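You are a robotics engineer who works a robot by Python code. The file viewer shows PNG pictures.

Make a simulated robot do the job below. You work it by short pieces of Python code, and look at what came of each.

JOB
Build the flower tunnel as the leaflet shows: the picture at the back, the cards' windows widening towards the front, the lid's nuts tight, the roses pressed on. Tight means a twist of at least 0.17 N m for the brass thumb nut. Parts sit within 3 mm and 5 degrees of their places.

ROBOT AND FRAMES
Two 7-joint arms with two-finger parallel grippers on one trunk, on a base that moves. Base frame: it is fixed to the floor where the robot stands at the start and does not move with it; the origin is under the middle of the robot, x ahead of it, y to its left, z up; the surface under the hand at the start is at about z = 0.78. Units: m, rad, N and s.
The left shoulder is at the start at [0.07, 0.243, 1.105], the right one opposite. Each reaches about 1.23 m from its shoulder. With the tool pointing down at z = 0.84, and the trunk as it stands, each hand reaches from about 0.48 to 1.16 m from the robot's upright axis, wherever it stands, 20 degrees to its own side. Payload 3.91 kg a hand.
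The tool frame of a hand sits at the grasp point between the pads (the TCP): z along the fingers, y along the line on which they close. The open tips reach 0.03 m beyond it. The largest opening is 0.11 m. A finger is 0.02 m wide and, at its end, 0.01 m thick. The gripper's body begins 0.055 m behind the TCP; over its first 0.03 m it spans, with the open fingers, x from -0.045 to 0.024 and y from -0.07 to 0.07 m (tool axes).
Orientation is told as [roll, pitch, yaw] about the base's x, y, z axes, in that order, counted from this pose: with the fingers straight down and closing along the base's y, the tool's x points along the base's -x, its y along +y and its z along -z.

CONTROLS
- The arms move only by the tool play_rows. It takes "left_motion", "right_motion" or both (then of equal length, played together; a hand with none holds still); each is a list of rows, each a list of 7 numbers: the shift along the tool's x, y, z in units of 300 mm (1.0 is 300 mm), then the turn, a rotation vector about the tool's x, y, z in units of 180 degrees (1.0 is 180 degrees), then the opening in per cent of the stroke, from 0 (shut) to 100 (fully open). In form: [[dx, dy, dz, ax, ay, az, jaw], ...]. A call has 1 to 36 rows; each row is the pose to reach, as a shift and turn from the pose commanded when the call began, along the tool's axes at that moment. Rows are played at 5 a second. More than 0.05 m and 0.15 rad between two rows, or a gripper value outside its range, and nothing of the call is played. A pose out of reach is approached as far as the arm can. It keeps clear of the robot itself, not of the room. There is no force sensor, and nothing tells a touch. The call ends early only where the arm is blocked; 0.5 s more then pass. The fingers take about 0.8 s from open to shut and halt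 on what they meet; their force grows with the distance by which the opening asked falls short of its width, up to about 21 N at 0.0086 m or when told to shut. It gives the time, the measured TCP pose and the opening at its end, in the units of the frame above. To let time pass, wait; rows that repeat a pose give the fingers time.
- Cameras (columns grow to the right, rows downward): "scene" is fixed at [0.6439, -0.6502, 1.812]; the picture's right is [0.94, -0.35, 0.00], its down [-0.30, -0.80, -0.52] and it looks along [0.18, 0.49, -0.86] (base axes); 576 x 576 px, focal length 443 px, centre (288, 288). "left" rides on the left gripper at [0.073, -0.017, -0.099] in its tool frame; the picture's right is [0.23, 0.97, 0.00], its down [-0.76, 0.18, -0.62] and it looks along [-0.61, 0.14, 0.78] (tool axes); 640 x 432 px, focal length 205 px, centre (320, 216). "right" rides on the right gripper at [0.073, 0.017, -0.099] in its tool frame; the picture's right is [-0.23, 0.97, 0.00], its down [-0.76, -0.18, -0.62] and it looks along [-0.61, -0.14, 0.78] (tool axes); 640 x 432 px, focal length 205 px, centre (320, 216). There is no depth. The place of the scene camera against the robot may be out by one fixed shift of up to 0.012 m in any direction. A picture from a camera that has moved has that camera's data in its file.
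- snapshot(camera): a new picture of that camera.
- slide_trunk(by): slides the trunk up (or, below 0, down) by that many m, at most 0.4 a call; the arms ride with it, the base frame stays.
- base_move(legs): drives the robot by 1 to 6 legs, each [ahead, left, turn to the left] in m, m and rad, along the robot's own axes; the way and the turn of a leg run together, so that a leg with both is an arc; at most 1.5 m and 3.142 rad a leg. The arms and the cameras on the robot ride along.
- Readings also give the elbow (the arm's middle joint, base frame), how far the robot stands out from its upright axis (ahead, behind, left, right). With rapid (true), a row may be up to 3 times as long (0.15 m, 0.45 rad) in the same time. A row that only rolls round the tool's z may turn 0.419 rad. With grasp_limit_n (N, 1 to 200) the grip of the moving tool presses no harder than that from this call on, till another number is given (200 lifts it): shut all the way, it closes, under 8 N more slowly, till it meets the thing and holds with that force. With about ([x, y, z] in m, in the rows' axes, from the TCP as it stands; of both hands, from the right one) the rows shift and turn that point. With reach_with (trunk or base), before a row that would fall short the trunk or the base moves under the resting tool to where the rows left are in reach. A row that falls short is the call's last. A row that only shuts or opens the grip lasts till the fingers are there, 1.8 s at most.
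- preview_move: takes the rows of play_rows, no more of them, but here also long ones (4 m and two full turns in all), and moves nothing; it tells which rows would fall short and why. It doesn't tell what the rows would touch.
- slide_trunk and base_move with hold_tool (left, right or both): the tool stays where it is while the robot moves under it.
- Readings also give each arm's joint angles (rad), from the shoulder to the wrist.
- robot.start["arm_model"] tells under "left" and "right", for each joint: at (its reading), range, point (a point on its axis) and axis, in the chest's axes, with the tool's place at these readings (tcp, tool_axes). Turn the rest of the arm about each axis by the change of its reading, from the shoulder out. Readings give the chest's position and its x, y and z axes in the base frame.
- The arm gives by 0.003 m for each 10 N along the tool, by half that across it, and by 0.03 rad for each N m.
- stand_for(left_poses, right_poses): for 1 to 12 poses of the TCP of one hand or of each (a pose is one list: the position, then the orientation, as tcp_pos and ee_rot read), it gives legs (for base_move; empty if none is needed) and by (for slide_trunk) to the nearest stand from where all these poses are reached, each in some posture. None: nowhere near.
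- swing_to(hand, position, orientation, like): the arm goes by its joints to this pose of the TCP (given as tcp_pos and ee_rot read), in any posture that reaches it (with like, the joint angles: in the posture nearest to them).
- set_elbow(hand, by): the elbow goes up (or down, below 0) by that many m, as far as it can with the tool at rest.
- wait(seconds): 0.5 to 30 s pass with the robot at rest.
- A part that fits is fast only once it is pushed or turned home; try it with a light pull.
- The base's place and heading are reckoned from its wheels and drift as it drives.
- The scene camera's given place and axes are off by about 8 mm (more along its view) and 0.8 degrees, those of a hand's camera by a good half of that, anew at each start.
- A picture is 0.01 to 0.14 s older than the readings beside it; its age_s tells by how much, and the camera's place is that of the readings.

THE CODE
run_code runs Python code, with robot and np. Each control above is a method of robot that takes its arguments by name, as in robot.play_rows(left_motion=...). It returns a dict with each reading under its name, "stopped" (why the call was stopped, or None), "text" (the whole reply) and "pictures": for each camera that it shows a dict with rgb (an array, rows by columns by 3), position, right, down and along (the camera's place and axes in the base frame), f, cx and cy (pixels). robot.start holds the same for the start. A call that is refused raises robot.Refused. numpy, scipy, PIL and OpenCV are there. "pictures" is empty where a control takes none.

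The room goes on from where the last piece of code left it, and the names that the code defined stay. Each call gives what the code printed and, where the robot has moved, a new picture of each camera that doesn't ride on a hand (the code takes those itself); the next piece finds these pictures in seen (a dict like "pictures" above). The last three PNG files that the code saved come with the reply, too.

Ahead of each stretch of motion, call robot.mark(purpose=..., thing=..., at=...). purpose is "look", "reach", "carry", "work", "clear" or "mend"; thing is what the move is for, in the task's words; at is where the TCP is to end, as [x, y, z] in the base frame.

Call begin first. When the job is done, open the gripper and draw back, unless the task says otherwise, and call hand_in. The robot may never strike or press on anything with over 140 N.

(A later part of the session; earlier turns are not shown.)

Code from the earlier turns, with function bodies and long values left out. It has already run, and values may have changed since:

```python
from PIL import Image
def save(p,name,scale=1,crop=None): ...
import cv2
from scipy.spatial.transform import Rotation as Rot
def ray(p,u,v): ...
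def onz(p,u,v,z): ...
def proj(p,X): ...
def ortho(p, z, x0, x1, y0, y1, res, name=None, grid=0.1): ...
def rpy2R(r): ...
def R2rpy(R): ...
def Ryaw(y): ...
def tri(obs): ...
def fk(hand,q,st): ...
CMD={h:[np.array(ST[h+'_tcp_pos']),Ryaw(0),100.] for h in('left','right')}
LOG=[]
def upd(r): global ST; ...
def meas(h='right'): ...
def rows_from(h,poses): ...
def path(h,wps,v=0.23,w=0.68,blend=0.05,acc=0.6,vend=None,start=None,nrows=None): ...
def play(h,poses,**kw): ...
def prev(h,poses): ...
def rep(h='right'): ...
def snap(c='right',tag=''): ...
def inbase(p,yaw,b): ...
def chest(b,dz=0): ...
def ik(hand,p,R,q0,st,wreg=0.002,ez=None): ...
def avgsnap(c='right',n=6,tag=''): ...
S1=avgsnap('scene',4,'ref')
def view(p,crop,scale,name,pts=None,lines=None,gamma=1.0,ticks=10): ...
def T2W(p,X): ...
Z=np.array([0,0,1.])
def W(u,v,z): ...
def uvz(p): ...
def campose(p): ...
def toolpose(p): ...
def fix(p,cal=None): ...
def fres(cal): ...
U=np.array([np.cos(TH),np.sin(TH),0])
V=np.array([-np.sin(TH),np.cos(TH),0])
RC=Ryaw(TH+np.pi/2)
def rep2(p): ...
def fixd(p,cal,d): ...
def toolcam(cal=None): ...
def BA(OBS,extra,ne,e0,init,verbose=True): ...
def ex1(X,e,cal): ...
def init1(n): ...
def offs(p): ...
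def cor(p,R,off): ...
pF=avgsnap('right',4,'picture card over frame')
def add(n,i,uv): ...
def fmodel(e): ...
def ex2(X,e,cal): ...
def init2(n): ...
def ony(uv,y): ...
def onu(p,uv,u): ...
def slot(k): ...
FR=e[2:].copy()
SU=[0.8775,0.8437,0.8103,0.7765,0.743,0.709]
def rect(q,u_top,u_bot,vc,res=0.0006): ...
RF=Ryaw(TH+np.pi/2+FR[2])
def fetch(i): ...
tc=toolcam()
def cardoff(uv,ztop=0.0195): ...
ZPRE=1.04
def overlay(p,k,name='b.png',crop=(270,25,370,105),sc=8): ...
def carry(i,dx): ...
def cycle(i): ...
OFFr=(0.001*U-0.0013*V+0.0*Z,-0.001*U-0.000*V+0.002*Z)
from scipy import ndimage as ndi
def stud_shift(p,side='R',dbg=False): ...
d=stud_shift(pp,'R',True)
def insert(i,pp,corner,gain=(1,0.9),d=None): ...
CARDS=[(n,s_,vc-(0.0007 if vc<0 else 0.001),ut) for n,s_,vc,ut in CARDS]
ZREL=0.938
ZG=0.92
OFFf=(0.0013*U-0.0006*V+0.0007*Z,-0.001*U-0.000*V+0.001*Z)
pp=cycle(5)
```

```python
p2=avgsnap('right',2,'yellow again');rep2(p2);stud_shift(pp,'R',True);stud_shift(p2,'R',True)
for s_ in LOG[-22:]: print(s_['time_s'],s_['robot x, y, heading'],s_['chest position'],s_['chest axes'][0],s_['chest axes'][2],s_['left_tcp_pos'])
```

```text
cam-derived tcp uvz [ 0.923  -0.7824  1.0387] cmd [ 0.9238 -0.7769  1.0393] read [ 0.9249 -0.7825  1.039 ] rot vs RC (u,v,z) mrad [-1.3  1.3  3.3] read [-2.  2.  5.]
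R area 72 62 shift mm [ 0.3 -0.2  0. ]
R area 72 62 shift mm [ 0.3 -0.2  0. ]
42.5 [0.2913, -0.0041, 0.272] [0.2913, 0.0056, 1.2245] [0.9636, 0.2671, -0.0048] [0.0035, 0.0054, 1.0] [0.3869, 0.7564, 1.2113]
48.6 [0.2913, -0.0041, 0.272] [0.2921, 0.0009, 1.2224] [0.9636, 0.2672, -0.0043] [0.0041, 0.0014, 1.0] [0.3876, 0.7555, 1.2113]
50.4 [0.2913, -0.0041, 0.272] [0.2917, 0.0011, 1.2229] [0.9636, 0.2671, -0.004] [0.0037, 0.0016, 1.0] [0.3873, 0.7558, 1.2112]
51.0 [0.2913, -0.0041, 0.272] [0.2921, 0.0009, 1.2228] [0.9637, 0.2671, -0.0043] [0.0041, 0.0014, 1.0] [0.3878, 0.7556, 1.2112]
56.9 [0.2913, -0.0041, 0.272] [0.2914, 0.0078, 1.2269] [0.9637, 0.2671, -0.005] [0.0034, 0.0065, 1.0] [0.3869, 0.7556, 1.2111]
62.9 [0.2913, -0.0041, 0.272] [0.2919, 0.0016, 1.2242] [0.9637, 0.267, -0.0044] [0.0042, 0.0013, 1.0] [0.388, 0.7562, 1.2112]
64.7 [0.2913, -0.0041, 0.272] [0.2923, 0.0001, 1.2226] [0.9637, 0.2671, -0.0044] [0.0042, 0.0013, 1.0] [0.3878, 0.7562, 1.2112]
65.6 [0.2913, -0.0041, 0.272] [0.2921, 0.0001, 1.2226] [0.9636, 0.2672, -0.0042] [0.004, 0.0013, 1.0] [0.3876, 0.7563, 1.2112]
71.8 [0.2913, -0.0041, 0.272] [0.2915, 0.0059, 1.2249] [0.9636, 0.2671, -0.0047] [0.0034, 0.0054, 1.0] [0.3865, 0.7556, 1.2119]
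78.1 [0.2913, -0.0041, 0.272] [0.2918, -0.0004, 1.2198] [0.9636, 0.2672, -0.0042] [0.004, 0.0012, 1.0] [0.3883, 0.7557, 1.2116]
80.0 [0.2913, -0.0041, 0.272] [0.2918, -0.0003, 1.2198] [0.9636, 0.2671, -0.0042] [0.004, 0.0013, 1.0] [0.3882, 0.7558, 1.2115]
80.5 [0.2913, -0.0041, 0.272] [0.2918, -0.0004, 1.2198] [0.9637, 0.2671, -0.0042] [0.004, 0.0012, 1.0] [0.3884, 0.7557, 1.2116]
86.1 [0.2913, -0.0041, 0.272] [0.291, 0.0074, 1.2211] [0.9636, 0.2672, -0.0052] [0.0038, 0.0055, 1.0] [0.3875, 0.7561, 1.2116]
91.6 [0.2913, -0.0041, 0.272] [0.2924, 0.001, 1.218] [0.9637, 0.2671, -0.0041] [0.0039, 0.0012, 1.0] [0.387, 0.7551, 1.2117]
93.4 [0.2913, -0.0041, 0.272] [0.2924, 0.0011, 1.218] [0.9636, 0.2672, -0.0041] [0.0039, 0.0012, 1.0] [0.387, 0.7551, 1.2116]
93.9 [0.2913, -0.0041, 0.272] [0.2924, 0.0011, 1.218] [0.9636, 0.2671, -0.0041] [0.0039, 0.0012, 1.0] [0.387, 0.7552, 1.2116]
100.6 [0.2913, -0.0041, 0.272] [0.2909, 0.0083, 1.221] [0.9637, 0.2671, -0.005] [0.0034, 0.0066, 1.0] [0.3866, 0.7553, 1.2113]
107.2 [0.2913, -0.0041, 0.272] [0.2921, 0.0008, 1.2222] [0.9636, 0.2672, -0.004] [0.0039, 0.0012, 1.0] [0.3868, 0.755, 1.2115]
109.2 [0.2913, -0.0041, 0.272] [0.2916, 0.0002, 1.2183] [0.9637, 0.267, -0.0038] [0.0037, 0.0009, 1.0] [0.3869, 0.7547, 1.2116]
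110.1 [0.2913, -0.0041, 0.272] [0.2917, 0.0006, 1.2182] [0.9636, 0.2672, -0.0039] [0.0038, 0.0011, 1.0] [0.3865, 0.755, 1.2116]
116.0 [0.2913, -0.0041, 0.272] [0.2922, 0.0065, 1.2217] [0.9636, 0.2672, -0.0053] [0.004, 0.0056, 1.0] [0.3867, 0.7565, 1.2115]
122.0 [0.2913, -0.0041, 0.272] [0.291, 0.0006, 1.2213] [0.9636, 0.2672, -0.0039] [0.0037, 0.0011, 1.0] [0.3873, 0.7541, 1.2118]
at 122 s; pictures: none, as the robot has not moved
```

```python
def footerr(i,pp,corner,d=None):
    q=fix(pp);su,sv=slot(i+1)
    if d is None: d=stud_shift(pp,'R',True)
    cx=onz(tc,*corner,0.1305)[0]-0.06475
    foot=T2W(q,[cx,0.0005,0.1305]);err=W(su,sv,0)+d-foot;err[2]=0
    ye=(Rot.from_matrix(RF@q['R'].T).as_rotvec()[2]+Rot.from_matrix(RF@meas()[1].T).as_rotvec()[2])/2
    print('card dx',round(cx,4),'foot error mm',(uvz(err)*1e3).round(1),'yaw err',round(ye,4))
    assert np.abs(err).max()<0.007
    return err,ye
def insert(i,pp,corner):
    global OFFf
    err,ye=footerr(i,pp,corner)
    if np.abs(uvz(err)).max()>0.0028:
        p1=CMD['right'][0]+0.85*err-0.003*Z
        play('right',path('right',[(p1,None,0)],v=0.03))
        pp=avgsnap('right',2,'corrected');rep2(pp);err,ye=footerr(i,pp,corner)
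        assert np.abs(uvz(err)).max()<0.0028
    p1=CMD['right'][0]+0.8*err
    Rn=Rot.from_rotvec([0,0,ye*0.7 if abs(ye)>0.004 else 0]).as_matrix()@CMD['right'][1]
    pe=np.r_[p1[:2],ZREL-0.0005]
    ps=path('right',[(p1-0.003*Z,Rn,0,0.025),(p1-0.02*Z,None,0,0.045),(pe,None,0,0.13)],blend=[0.001,0])
    r=play('right',ps);rep()
    assert not r['stopped']
    pb=avgsnap('right',1,CARDS[i][0]+' down');rep2(pb);stud_shift(pb,'R',True)
    robot.mark(purpose='clear',thing=CARDS[i][0]+' card',at=[float(x) for x in pe+0.07*Z])
    r=play('right',[(pe,CMD['right'][1],10)])
    pa=avgsnap('right',1,CARDS[i][0]+' released');rep2(pa)
    o=offs(pa)[0];o[2]=OFFf[0][2];OFFf=(0.4*OFFf[0]+0.6*o,OFFf[1]);print('OFFf',(uvz(OFFf[0])*1e3).round(1))
    a=view(pb,(160,20,350,190),4,None,gamma=0.8);b=view(pa,(160,20,350,190),4,None,gamma=0.8)
    o=Image.new('RGB',(a.width*2,a.height));o.paste(a,(0,0));o.paste(b,(a.width,0));o.save('a.png')
    return pb,pa
pb,pa=insert(5,p2,(301.8,65.8))
```

```text
R area 72 62 shift mm [ 0.3 -0.2  0. ]
card dx -0.002 foot error mm [3.1 4.6 0. ] yaw err 0.0005
cam-derived tcp uvz [ 0.9278 -0.7755  1.0356] cmd [ 0.9265 -0.773   1.0363] read [ 0.928  -0.7765  1.0359] rot vs RC (u,v,z) mrad [-1.3  1.8  2.9] read [-2.  2.  1.]
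R area 71 66 shift mm [0.8 1.5 0. ]
card dx -0.002 foot error mm [-1.1 -0.6  0. ] yaw err 0.0027
t 124.4 right [ 1.1455 -0.3825  0.9393] [0.002, 0.004, 1.947] gap 0.001 err mm [ 0.8 -2.   1.8] mrad [-5.4  0.  -2.7] q [1.332, 1.297, -1.435, 1.691, 1.491, -1.484, -1.283] elb [0.7275, -0.6584, 1.1792]
cam-derived tcp uvz [ 0.926 -0.775  0.94 ] cmd [ 0.9256 -0.7735  0.9375] read [ 0.9256 -0.7757  0.9393] rot vs RC (u,v,z) mrad [-3.2  1.1  3. ] read [-4.  2.  1.]
R area 258 245 shift mm [1.1 1.1 0. ]
cam-derived tcp uvz [ 0.9251 -0.7731  0.94  ] cmd [ 0.9256 -0.7735  0.9375] read [ 0.9253 -0.7738  0.9401] rot vs RC (u,v,z) mrad [ 3.4 -3.5  5.2] read [ 2. -4.  4.]
OFFf [ 0.3 -0.2  0.7]
at 125 s; pictures: scene, a.png
```

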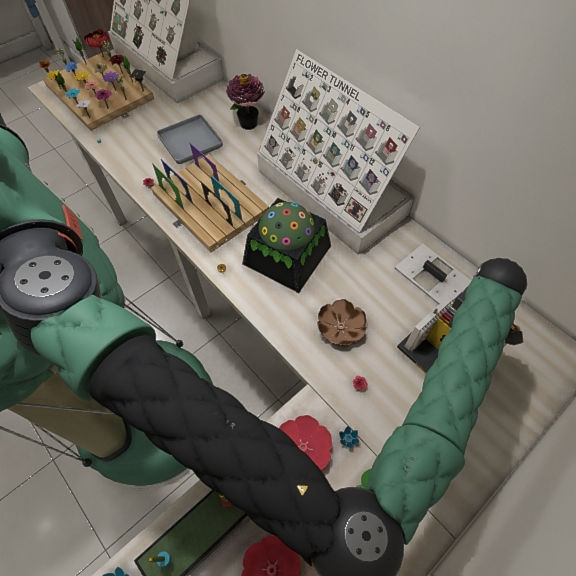

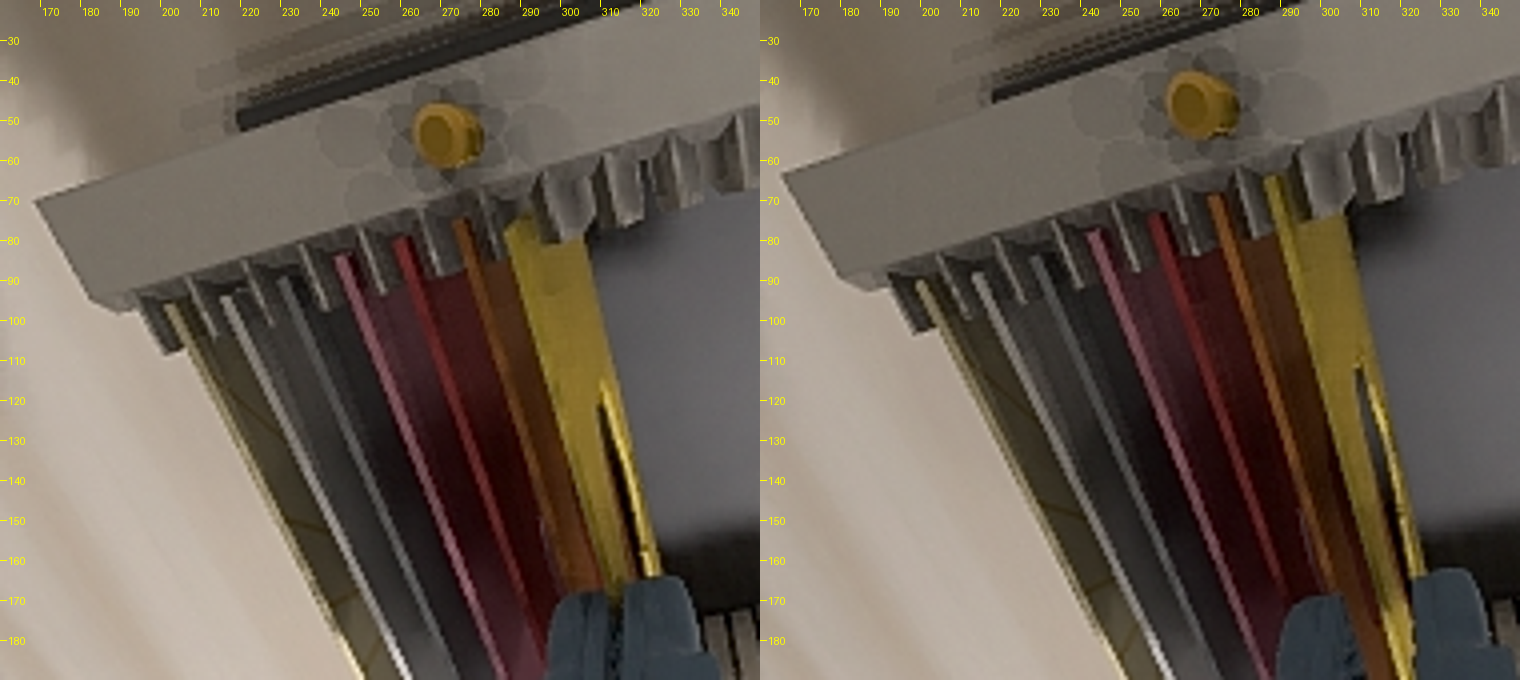

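```python
OFFf=(0.0008*U-0.0005*V+0.0007*Z,OFFf[1])
def carry(i,dx):
    n=CARDS[i][0];su,sv=slot(i+1)
    g=W(su,sv+dx,ZPRE);p,R=cor(g,RF,OFFf);c0=CMD['right'][0];a=uvz(c0);b=uvz(p)
    robot.mark(purpose='carry',thing=n+' card, to slot %d from the back'%(i+2),at=[float(x) for x in W(su,sv,0.938)])
    um=a[0]+(b[0]-a[0])*(-0.42-a[1])/(b[1]-a[1])
    k=W(min(um,0.925),-0.42,1.128);t=np.r_[p[:2],1.105];m=t+(k-t)*0.25
    ps=path('right',[(np.r_[c0[:2],0.95],None,0,0.12),(np.r_[c0[:2],1.128],None,0),(k,R,0),(m,R,0),(t,R,0,0.13),(p+0.025*Z,R,0,0.09),(p,R,0,0.05)],blend=[0,0.07,0.13,0,0.035,0])
    r=play('right',ps);rep()
    pp=avgsnap('right',3,n+' above slot');rep2(pp);print('target uvz',uvz(g).round(4))
    overlay(pp,i+1);return r,pp,g
def fetch(i):
    n,s_,vc,ut=CARDS[i]
    g=W(SU[s_]*0.7+ut*0.3,vc,ZG);p,R=cor(g,RC,OFFr);c0=CMD['right'][0];a=uvz(c0);b=uvz(p)
    robot.mark(purpose='reach',thing=n+' card',at=[float(x) for x in g])
    um=lambda v:a[0]+(b[0]-a[0])*min(1,(v-a[1])/(b[1]-a[1]))
    ps=path('right',[(np.r_[c0[:2],1.0],None,18),(W(min(um(-0.42),0.91),-0.42,1.04),R,18),(W(um(-0.2),-0.2,1.04),R,18),(np.r_[p[:2],1.005],R,18,0.2),(p+0.025*Z,R,18,0.13),(p,R,16,0.06)],blend=[0.04,0.1,0.06,0.05,0])
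    r=play('right',ps+[(p,R,0)]);rep()
    pg=avgsnap('right',2,n+' gripped');rep2(pg);return r,pg
pp=cycle(6)
```

```text
t 131.9 right [0.6282 0.3385 0.9188] [-0.001, 0.004, 1.948] gap 0.001 err mm [ 0.5 -1.5 -1.2] mrad [-4.3 -2.8  4. ] q [1.332, 0.056, -1.62, 2.075, 1.323, -1.634, 0.34] elb [0.9242, -0.0666, 1.0902]
cam-derived tcp uvz [0.7077 0.0852 0.9178] cmd [0.7086 0.0863 0.92  ] read [0.7085 0.0847 0.9188] rot vs RC (u,v,z) mrad [-3.4 -3.9  2.8] read [-4. -1.  2.]
expected dx -0.0
t 138.7 right [ 1.1385 -0.3865  1.0398] [-0.001, 0.004, 1.948] gap 0.001 err mm [ 2.7 -0.6  0.5] mrad [-4.3 -2.8 -1.6] q [1.438, 1.321, -1.389, 1.723, 1.541, -1.623, -1.279] elb [0.719, -0.6666, 1.2047]
cam-derived tcp uvz [ 0.9178 -0.7761  1.0386] cmd [ 0.9153 -0.7754  1.0393] read [ 0.9176 -0.7769  1.0398] rot vs RC (u,v,z) mrad [-1.9 -1.4  2.1] read [-4. -1.  2.]
target uvz [ 0.9161 -0.7759  1.04  ]
at 139 s; pictures: scene, b.png
```

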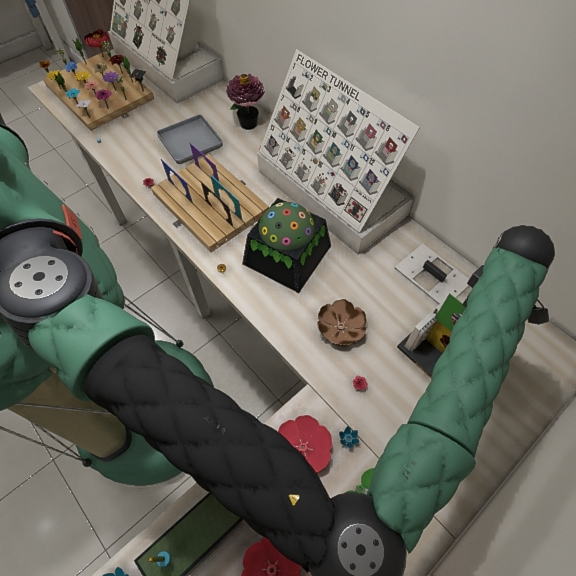

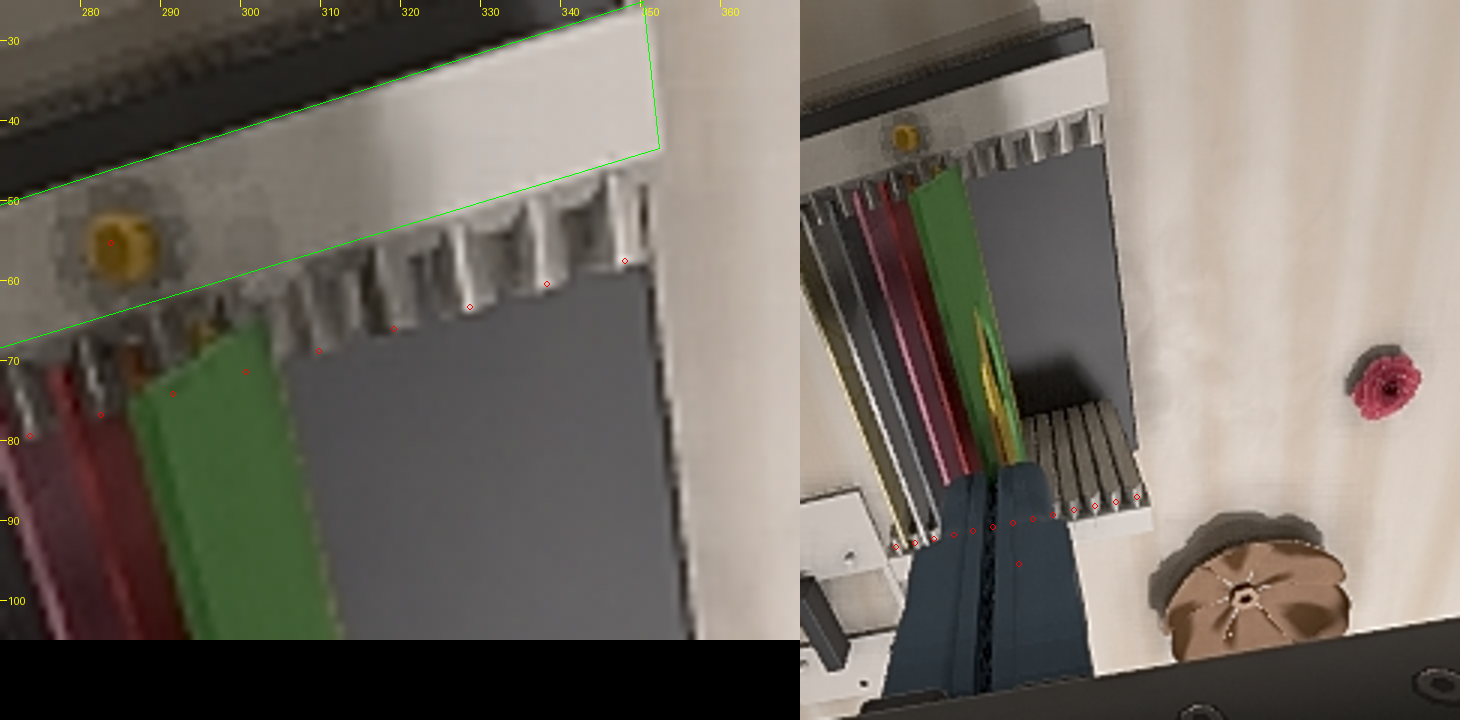

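```python
pb,pa=insert(6,pp,(301.7,64.7))
pp=cycle(7)
```

```text
R area 76 69 shift mm [-0.1  0.6  0. ]
card dx -0.0012 foot error mm [-1.5 -0.1  0. ] yaw err 0.0026
t 140.5 right [ 1.1372 -0.3875  0.9356] [-0.005, 0.001, 1.948] gap 0.0011 err mm [ 2.4 -1.1 -1.9] mrad [-0.  -5.4 -1.6] q [1.346, 1.316, -1.464, 1.712, 1.494, -1.459, -1.281] elb [0.7193, -0.6649, 1.1857]
cam-derived tcp uvz [ 0.9149 -0.7766  0.9373] cmd [ 0.9142 -0.7754  0.9375] read [ 0.9161 -0.7773  0.9356] rot vs RC (u,v,z) mrad [-1.2 -5.1  3.1] read [-1. -5.  2.]
R area 293 286 shift mm [-0.6  0.5  0. ]
cam-derived tcp uvz [ 0.9145 -0.7766  0.9376] cmd [ 0.9142 -0.7754  0.9375] read [ 0.9156 -0.7774  0.9359] rot vs RC (u,v,z) mrad [-1.5 -3.9  3.1] read [-1. -5.  2.]
OFFf [ 0.9 -1.1  0.7]
t 147.7 right [0.7745 0.2364 0.917 ] [-0.007, 0.0, 1.949] gap 0.0012 err mm [-0.7 -1.6 -3. ] mrad [ 1.6 -6.9  5. ] q [1.34, 0.374, -1.578, 2.112, 1.328, -1.6, 0.056] elb [0.9493, -0.2396, 1.1052]
cam-derived tcp uvz [ 0.807  -0.0642  0.9192] cmd [ 0.8085 -0.0627  0.92  ] read [ 0.8072 -0.0639  0.917 ] rot vs RC (u,v,z) mrad [ 0.7 -7.   2.2] read [ 0. -7.  3.]
expected dx -0.0
t 154.6 right [ 1.1291 -0.3887  1.0389] [-0.003, 0.001, 1.948] gap 0.0011 err mm [ 1.9  0.  -0.4] mrad [-0.8 -3.5 -1.6] q [1.422, 1.337, -1.379, 1.745, 1.543, -1.618, -1.274] elb [0.711, -0.6732, 1.2076]
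cam-derived tcp uvz [ 0.909  -0.7752  1.0396] cmd [ 0.9063 -0.7748  1.0393] read [ 0.9081 -0.7755  1.0389] rot vs RC (u,v,z) mrad [ 1.7 -3.7  2.9] read [-1. -3.  2.]
target uvz [ 0.9071 -0.7759  1.04  ]
at 155 s; pictures: scene, a.png, b.png
```

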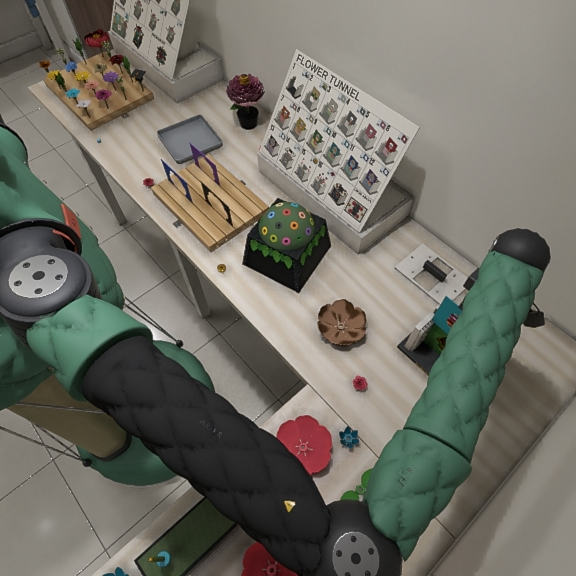

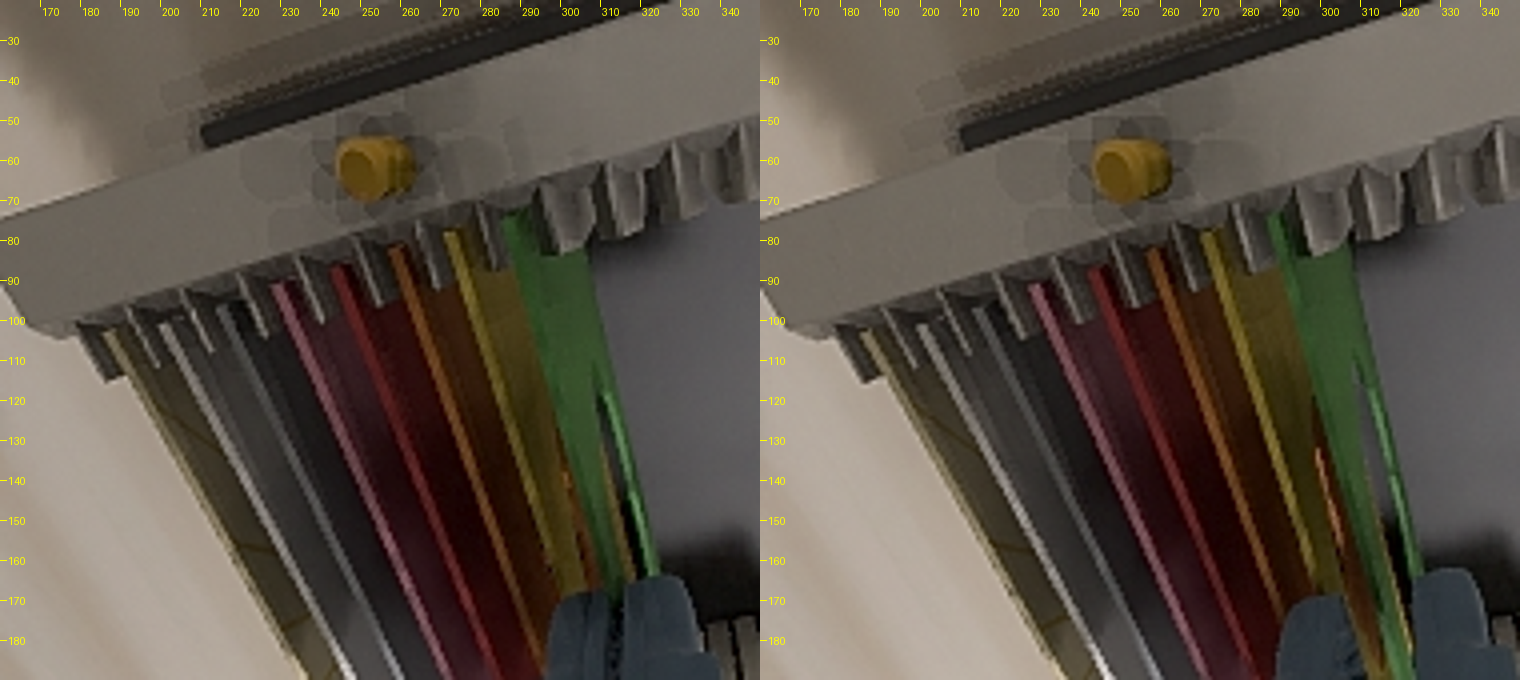

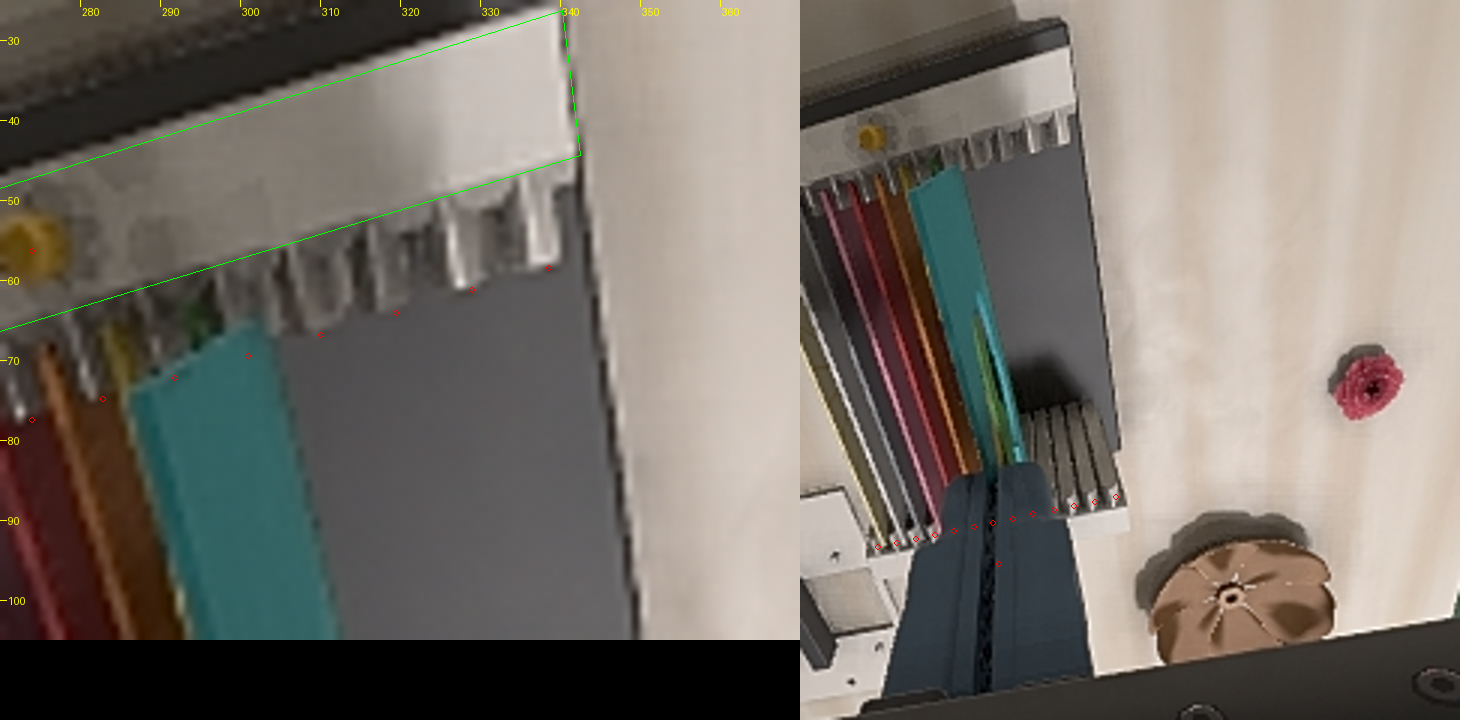

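```python
pb,pa=insert(7,pp,(301.7,64.5))
pp=cycle(8)
```

```text
R area 78 74 shift mm [ 1.  -0.4  0. ]
card dx -0.001 foot error mm [-0.8 -2.3  0. ] yaw err 0.0022
t 156.4 right [ 1.1305 -0.3914  0.936 ] [-0.002, -0.001, 1.948] gap 0.0011 err mm [ 3.3 -0.7 -1.5] mrad [ 0.7 -1.9 -1.6] q [1.333, 1.33, -1.457, 1.726, 1.496, -1.457, -1.281] elb [0.7149, -0.6707, 1.1847]
cam-derived tcp uvz [ 0.9078 -0.7781  0.9375] cmd [ 0.9056 -0.7766  0.9375] read [ 0.9084 -0.7785  0.936 ] rot vs RC (u,v,z) mrad [ 1.7 -4.9  1.8] read [ 1. -2.  2.]
R area 317 297 shift mm [ 1.  -0.6  0. ]
cam-derived tcp uvz [ 0.9069 -0.7788  0.9368] cmd [ 0.9056 -0.7766  0.9375] read [ 0.9087 -0.7791  0.936 ] rot vs RC (u,v,z) mrad [ 3.  -3.   4.2] read [ 1. -2.  2.]
OFFf [ 1.6 -1.9  0.7]
t 164.3 right [0.659  0.3505 0.9193] [-0.001, -0.001, 1.951] gap 0.0009 err mm [ 1.4 -1.7 -0.7] mrad [ 0.4 -0.9  7. ] q [1.368, 0.068, -1.627, 2.021, 1.351, -1.592, 0.276] elb [0.9305, -0.0755, 1.1096]
cam-derived tcp uvz [0.7413 0.085  0.92  ] cmd [0.741  0.0867 0.92  ] read [0.7416 0.0846 0.9193] rot vs RC (u,v,z) mrad [ 0.7 -0.9  3.9] read [ 1. -1.  5.]
expected dx -0.0006
t 171.8 right [ 1.1199 -0.3918  1.0386] [-0.002, -0.002, 1.946] gap 0.0009 err mm [ 1.9  0.4 -0.7] mrad [ 1.7 -1.5 -3.7] q [1.381, 1.354, -1.326, 1.765, 1.543, -1.63, -1.272] elb [0.7021, -0.6782, 1.2024]
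cam-derived tcp uvz [ 0.8966 -0.7744  1.0388] cmd [ 0.8965 -0.7746  1.0393] read [ 0.8984 -0.775   1.0386] rot vs RC (u,v,z) mrad [ 3.1 -1.5  3.8] read [ 2. -2. -0.]
target uvz [ 0.8981 -0.7765  1.04  ]
at 172 s; pictures: scene, a.png, b.png
```

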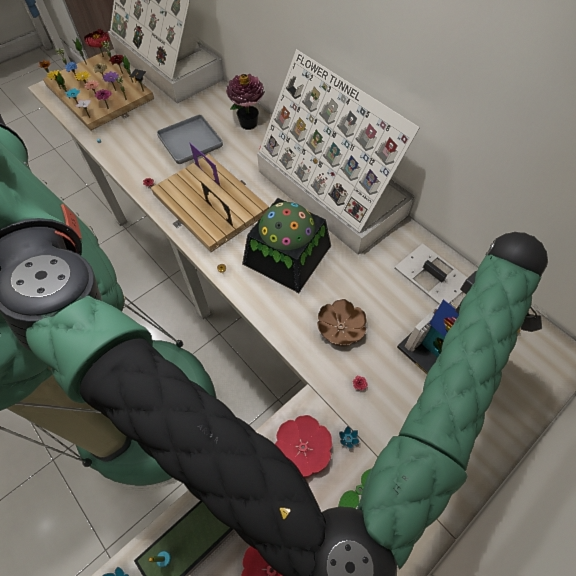

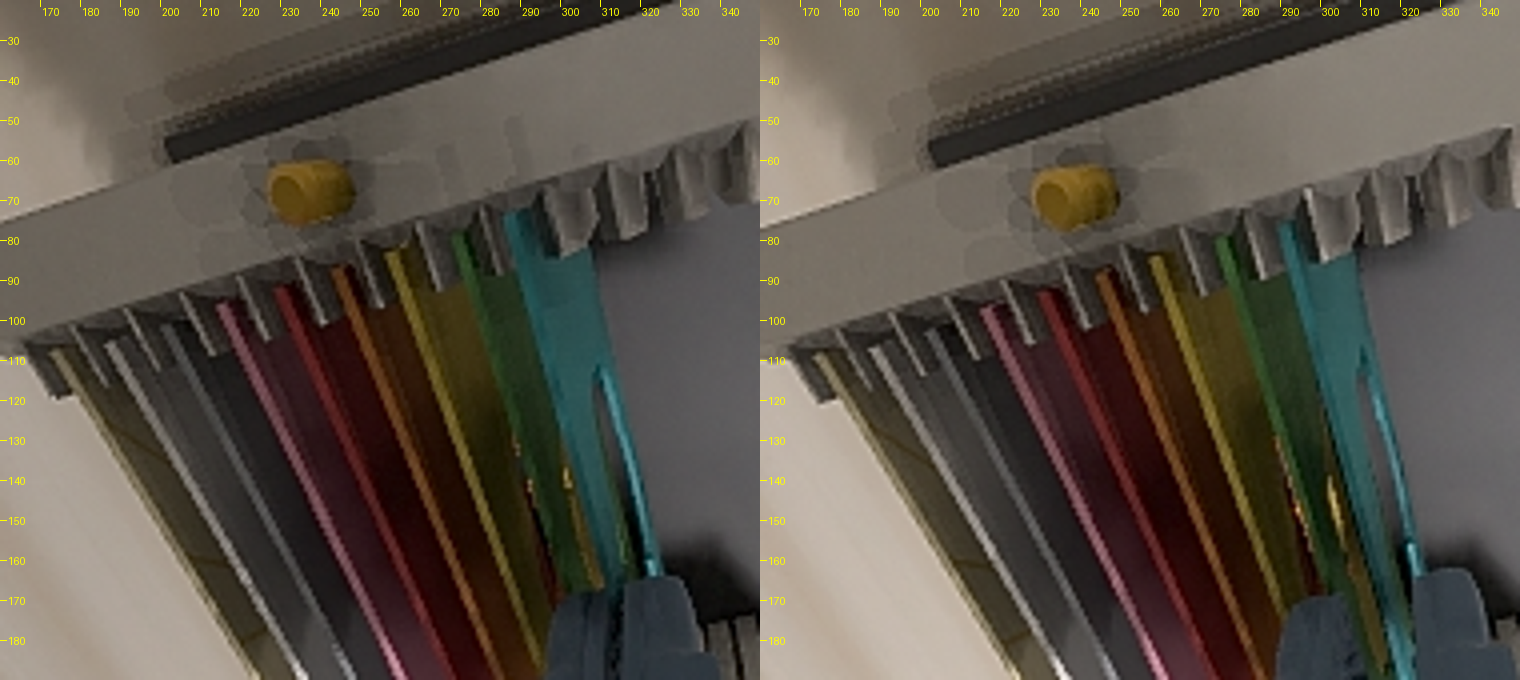

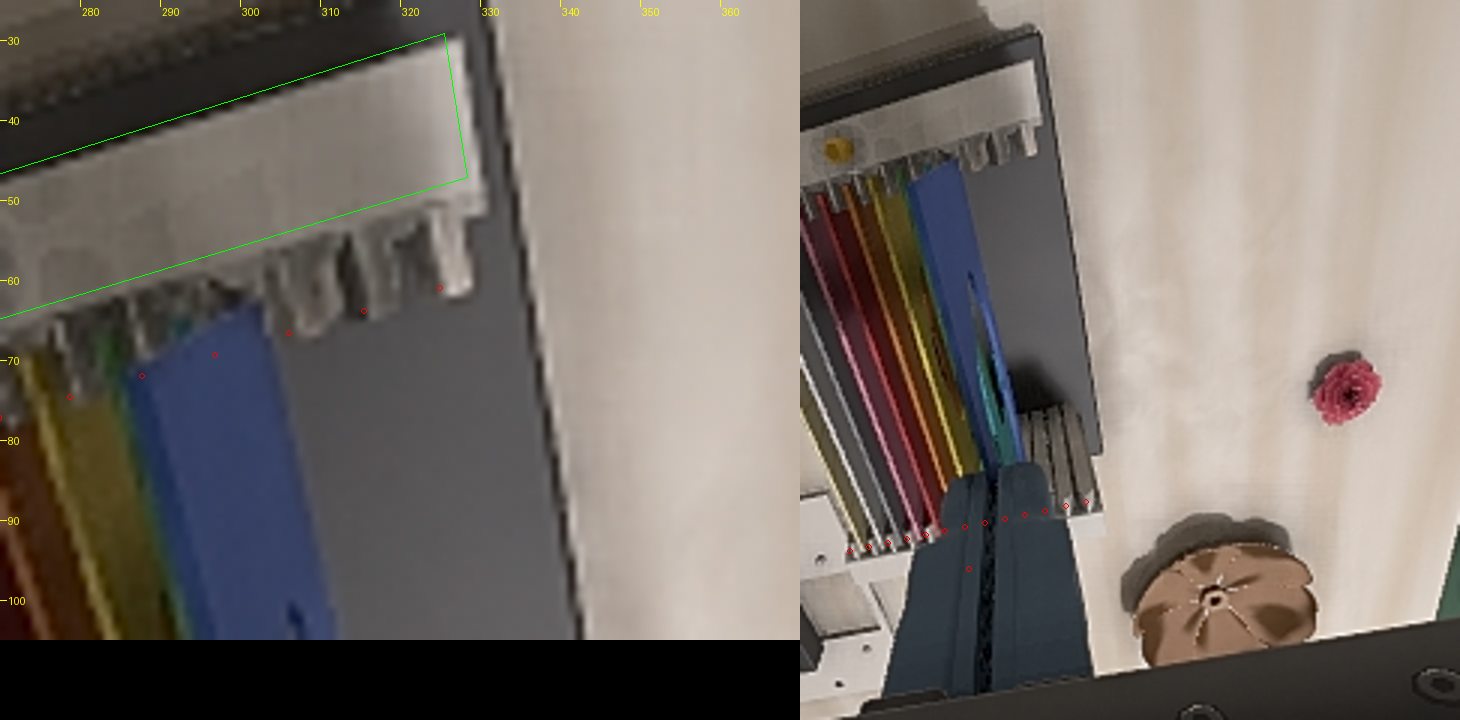

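```python
pb,pa=insert(8,pp,(301.2,62.3))
OFFf=(0.0015*U-0.0008*V+0.0003*Z,OFFf[1])
pp=cycle(9)
```

```text
R area 78 82 shift mm [-1.1  1.2  0. ]
card dx 0.0006 foot error mm [ 0.7 -0.1  0. ] yaw err 0.0027
t 173.6 right [ 1.1206 -0.3918  0.9376] [-0.001, -0.002, 1.949] gap 0.0009 err mm [2.  0.3 0.1] mrad [ 1.3 -0.6 -0.6] q [1.264, 1.342, -1.382, 1.749, 1.482, -1.468, -1.274] elb [0.707, -0.6744, 1.1804]
cam-derived tcp uvz [ 0.898  -0.7756  0.9376] cmd [ 0.897  -0.7748  0.9375] read [ 0.899  -0.7752  0.9376] rot vs RC (u,v,z) mrad [ 3.2 -0.6  4.3] read [ 2. -1.  3.]
R area 351 337 shift mm [-0.3 -1.2  0. ]
cam-derived tcp uvz [ 0.8976 -0.7755  0.9373] cmd [ 0.897  -0.7748  0.9375] read [ 0.8987 -0.7752  0.9374] rot vs RC (u,v,z) mrad [2.  0.3 4.4] read [-0.  1.  3.]
OFFf [ 1.3 -1.1  0.7]
t 181.2 right [0.7519 0.3896 0.9188] [0.001, 0.0, 1.949] gap 0.001 err mm [ 0.5 -0.2 -1.2] mrad [-1.3  0.6  5. ] q [1.342, 0.086, -1.569, 1.838, 1.34, -1.607, 0.066] elb [0.9308, -0.0834, 1.1003]
cam-derived tcp uvz [0.8417 0.0871 0.9196] cmd [0.842  0.0873 0.92  ] read [0.8424 0.0869 0.9188] rot vs RC (u,v,z) mrad [ 0.  -1.   4.5] read [-0.  1.  3.]
expected dx 0.001
t 188.6 right [ 1.1125 -0.3949  1.0395] [0.001, -0.002, 1.949] gap 0.001 err mm [ 2.9  0.1 -0.2] mrad [ 0.6  1.3 -0.6] q [1.4, 1.368, -1.349, 1.782, 1.548, -1.627, -1.269] elb [0.6967, -0.6812, 1.2037]
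cam-derived tcp uvz [ 0.8887 -0.7741  1.0402] cmd [ 0.8876 -0.7741  1.0397] read [ 0.8904 -0.7752  1.0395] rot vs RC (u,v,z) mrad [2.7 2.1 4. ] read [2. 1. 3.]
target uvz [ 0.8891 -0.7749  1.04  ]
at 189 s; pictures: scene, a.png, b.png
```

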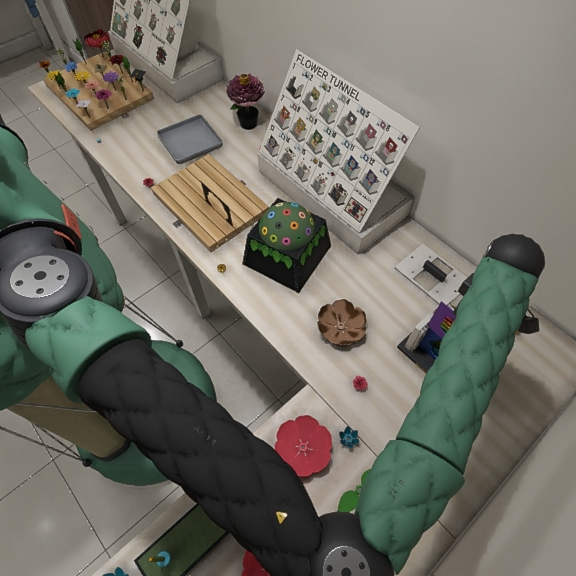

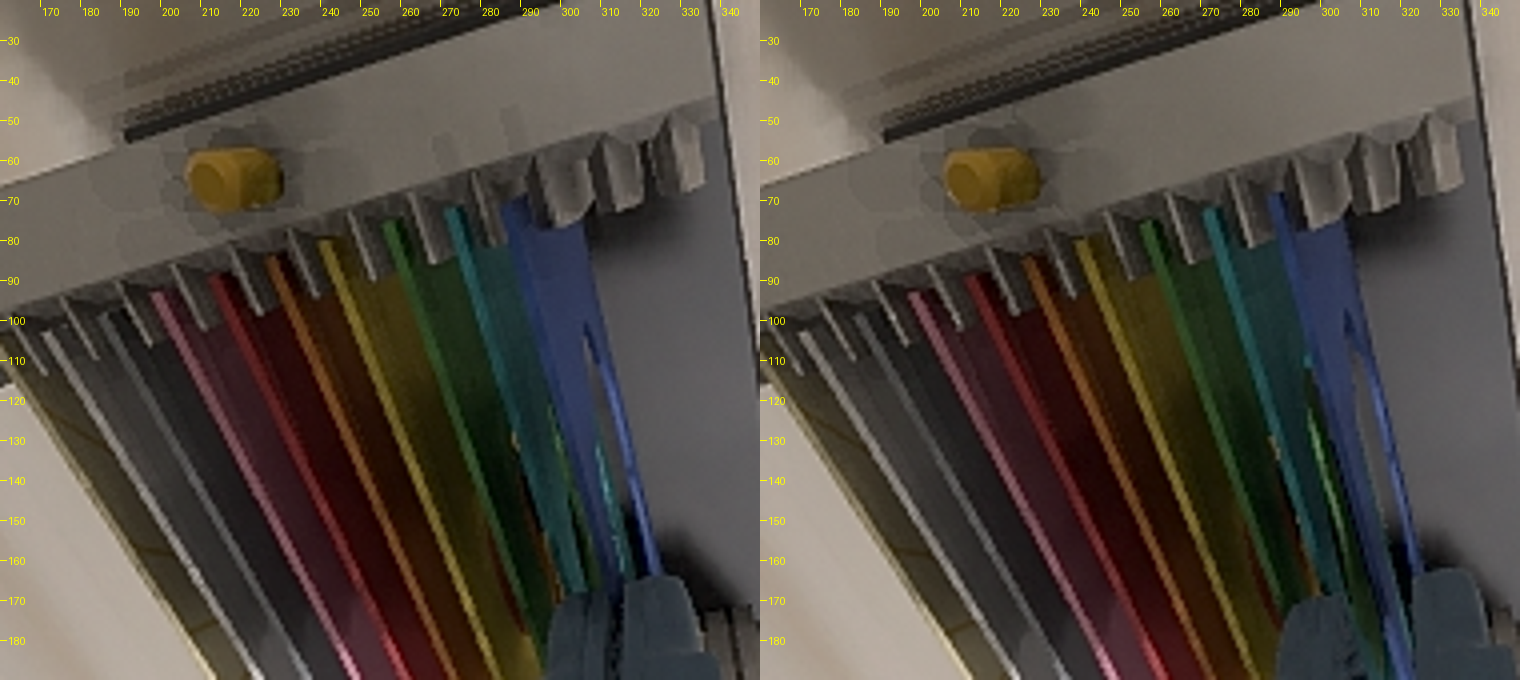

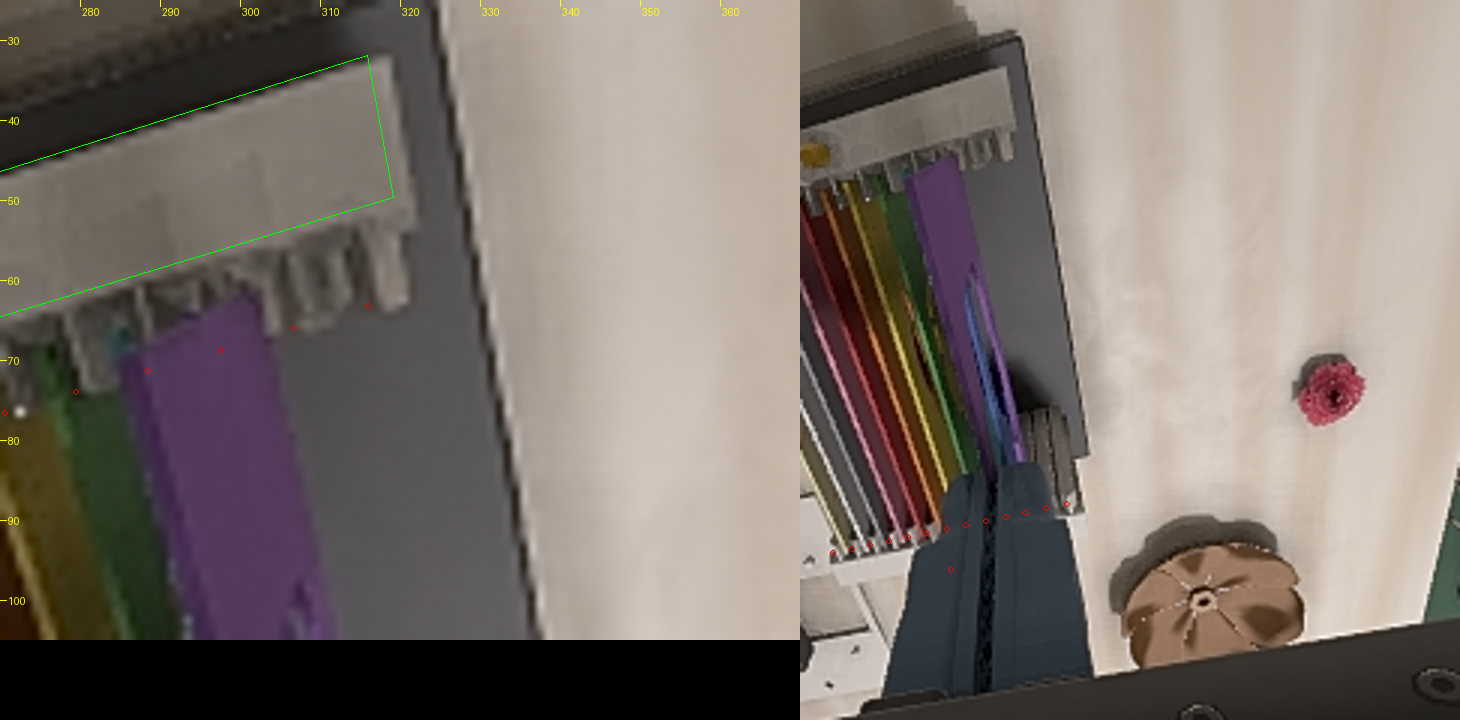

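```python
pb,pa=insert(9,pp,(301.0,61.3))
OFFf=(0.0015*U-0.0008*V+0.0003*Z,OFFf[1])
pp=cycle(10)
```

```text
R area 81 85 shift mm [-1.6  0.8  0. ]
card dx 0.0014 foot error mm [-0.5  0.   0. ] yaw err 0.0011
t 190.4 right [ 1.1116 -0.395   0.938 ] [0.001, -0.002, 1.949] gap 0.001 err mm [2.4 0.1 0.5] mrad [ 0.6  1.3 -0.6] q [1.269, 1.36, -1.388, 1.768, 1.487, -1.47, -1.272] elb [0.6963, -0.6793, 1.183]
cam-derived tcp uvz [ 0.8892 -0.7761  0.9388] cmd [ 0.8872 -0.7741  0.9375] read [ 0.8895 -0.7749  0.938 ] rot vs RC (u,v,z) mrad [ 3.7 -2.   5.6] read [2. 1. 3.]
R area 356 347 shift mm [ 0.  -0.7  0. ]
cam-derived tcp uvz [ 0.8878 -0.7752  0.9399] cmd [ 0.8872 -0.7741  0.9375] read [ 0.889  -0.775   0.9402] rot vs RC (u,v,z) mrad [ 2.8 -0.6  4.3] read [2. 1. 3.]
OFFf [ 1.3 -0.9  0.3]
t 197.7 right [0.7432 0.2245 0.92  ] [-0.007, 0.0, 1.949] gap 0.0012 err mm [-0.2 -1.5  0. ] mrad [ 1.6 -6.9  5. ] q [1.325, 0.37, -1.571, 2.178, 1.318, -1.627, 0.12] elb [0.9462, -0.2382, 1.0948]
cam-derived tcp uvz [ 0.7732 -0.062   0.9196] cmd [ 0.7745 -0.0622  0.92  ] read [ 0.7738 -0.0635  0.92  ] rot vs RC (u,v,z) mrad [ 0.6 -7.5  5.8] read [ 0. -7.  3.]
expected dx 0.0007
t 204.5 right [ 1.104  -0.399   1.0403] [-0.001, -0.002, 1.95] gap 0.0011 err mm [ 2.7 -0.5  0.6] mrad [ 1.3 -0.6  0.4] q [1.393, 1.386, -1.344, 1.799, 1.55, -1.623, -1.271] elb [0.6875, -0.6836, 1.2066]
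cam-derived tcp uvz [ 0.8809 -0.7758  1.04  ] cmd [ 0.8786 -0.7744  1.0397] read [ 0.8809 -0.7759  1.0403] rot vs RC (u,v,z) mrad [ 2.4 -3.1  5.2] read [ 2. -1.  4.]
target uvz [ 0.8801 -0.7752  1.04  ]
at 205 s; pictures: scene, a.png, b.png
```

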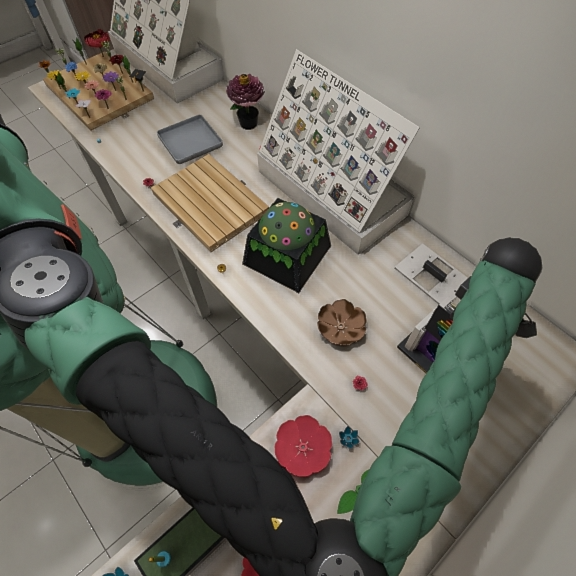

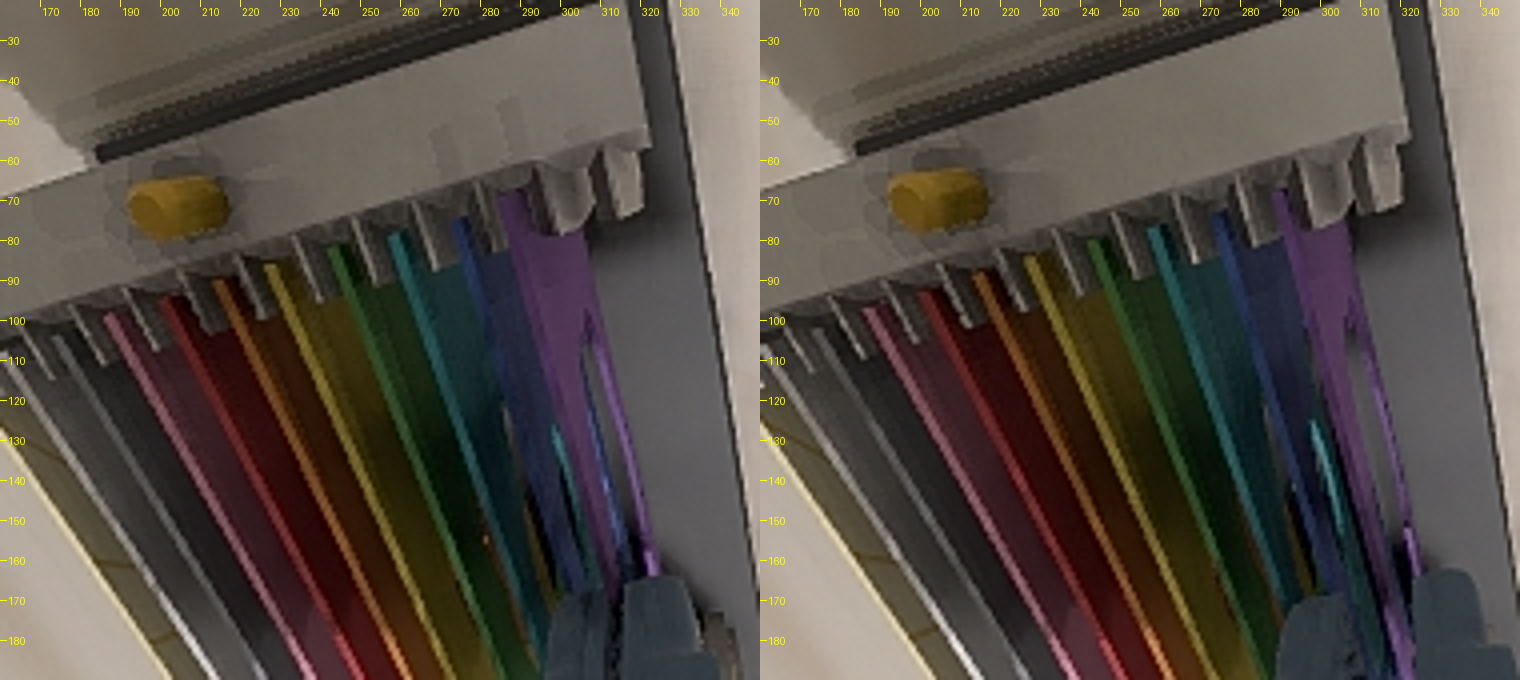

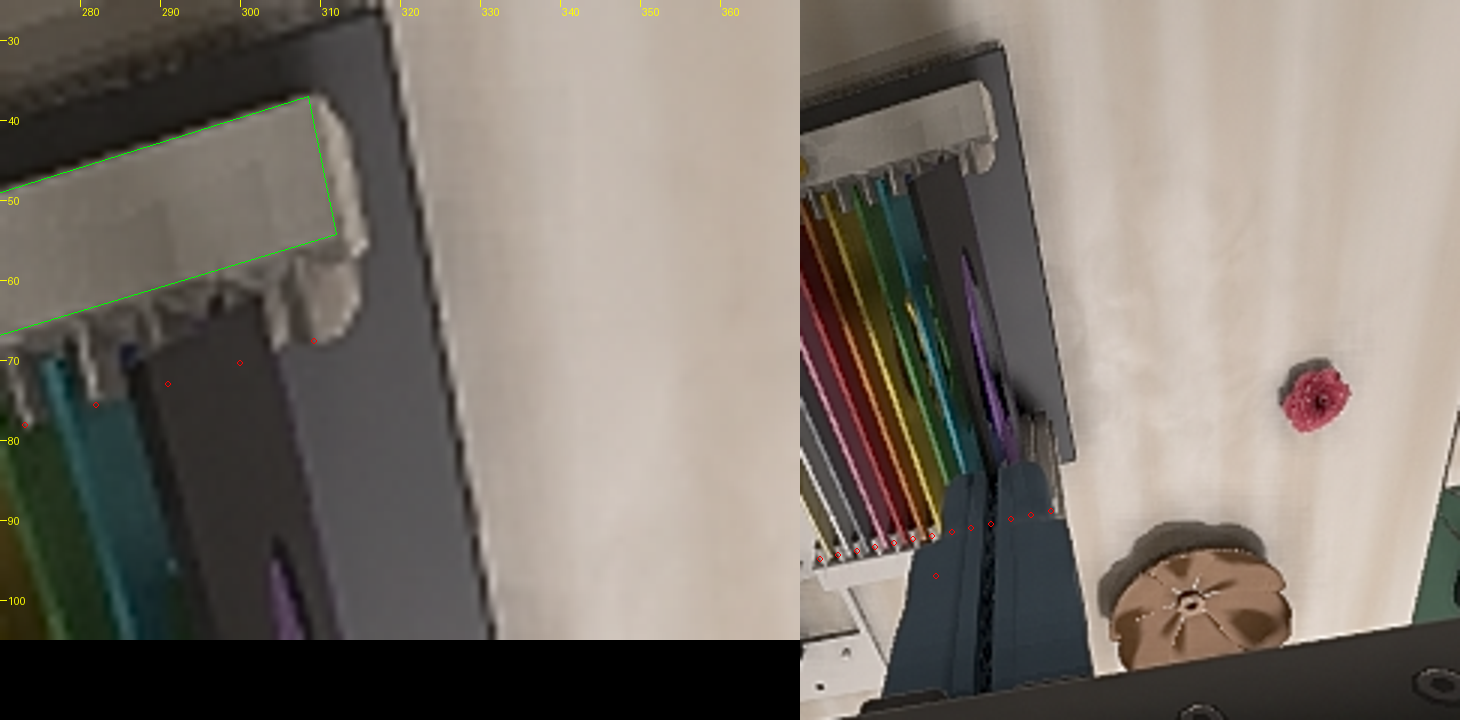

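```python
pb,pa=insert(10,pp,(301.2,61.8))
view(pF,(235,145,320,235),9,'b.png',gamma=1.2)
view(S1,(385,235,480,315),11,'c.png',gamma=1.2)
```

```text
R area 90 87 shift mm [-0.4  0.4  0. ]
card dx 0.001 foot error mm [-1.1  0.8  0. ] yaw err 0.0
t 206.3 right [ 1.1039 -0.3997  0.9375] [-0.002, -0.002, 1.95] gap 0.0012 err mm [ 3.6 -1.5  0. ] mrad [ 1.7 -1.5  0.3] q [1.262, 1.377, -1.384, 1.787, 1.489, -1.463, -1.272] elb [0.6869, -0.6853, 1.184]
cam-derived tcp uvz [ 0.8796 -0.7763  0.9386] cmd [ 0.8777 -0.7738  0.9375] read [ 0.8806 -0.7765  0.9375] rot vs RC (u,v,z) mrad [ 4.  -3.9  5.5] read [ 2. -2.  4.]
R area 372 368 shift mm [-0.4 -0.5  0. ]
cam-derived tcp uvz [ 0.8801 -0.7753  0.9376] cmd [ 0.8777 -0.7738  0.9375] read [ 0.8811 -0.7765  0.9365] rot vs RC (u,v,z) mrad [ 3.8 -3.8  6.3] read [ 2. -2.  4.]
OFFf [ 2.3 -1.6  0.3]
at 207 s; pictures: scene, a.png, b.png, c.png
```

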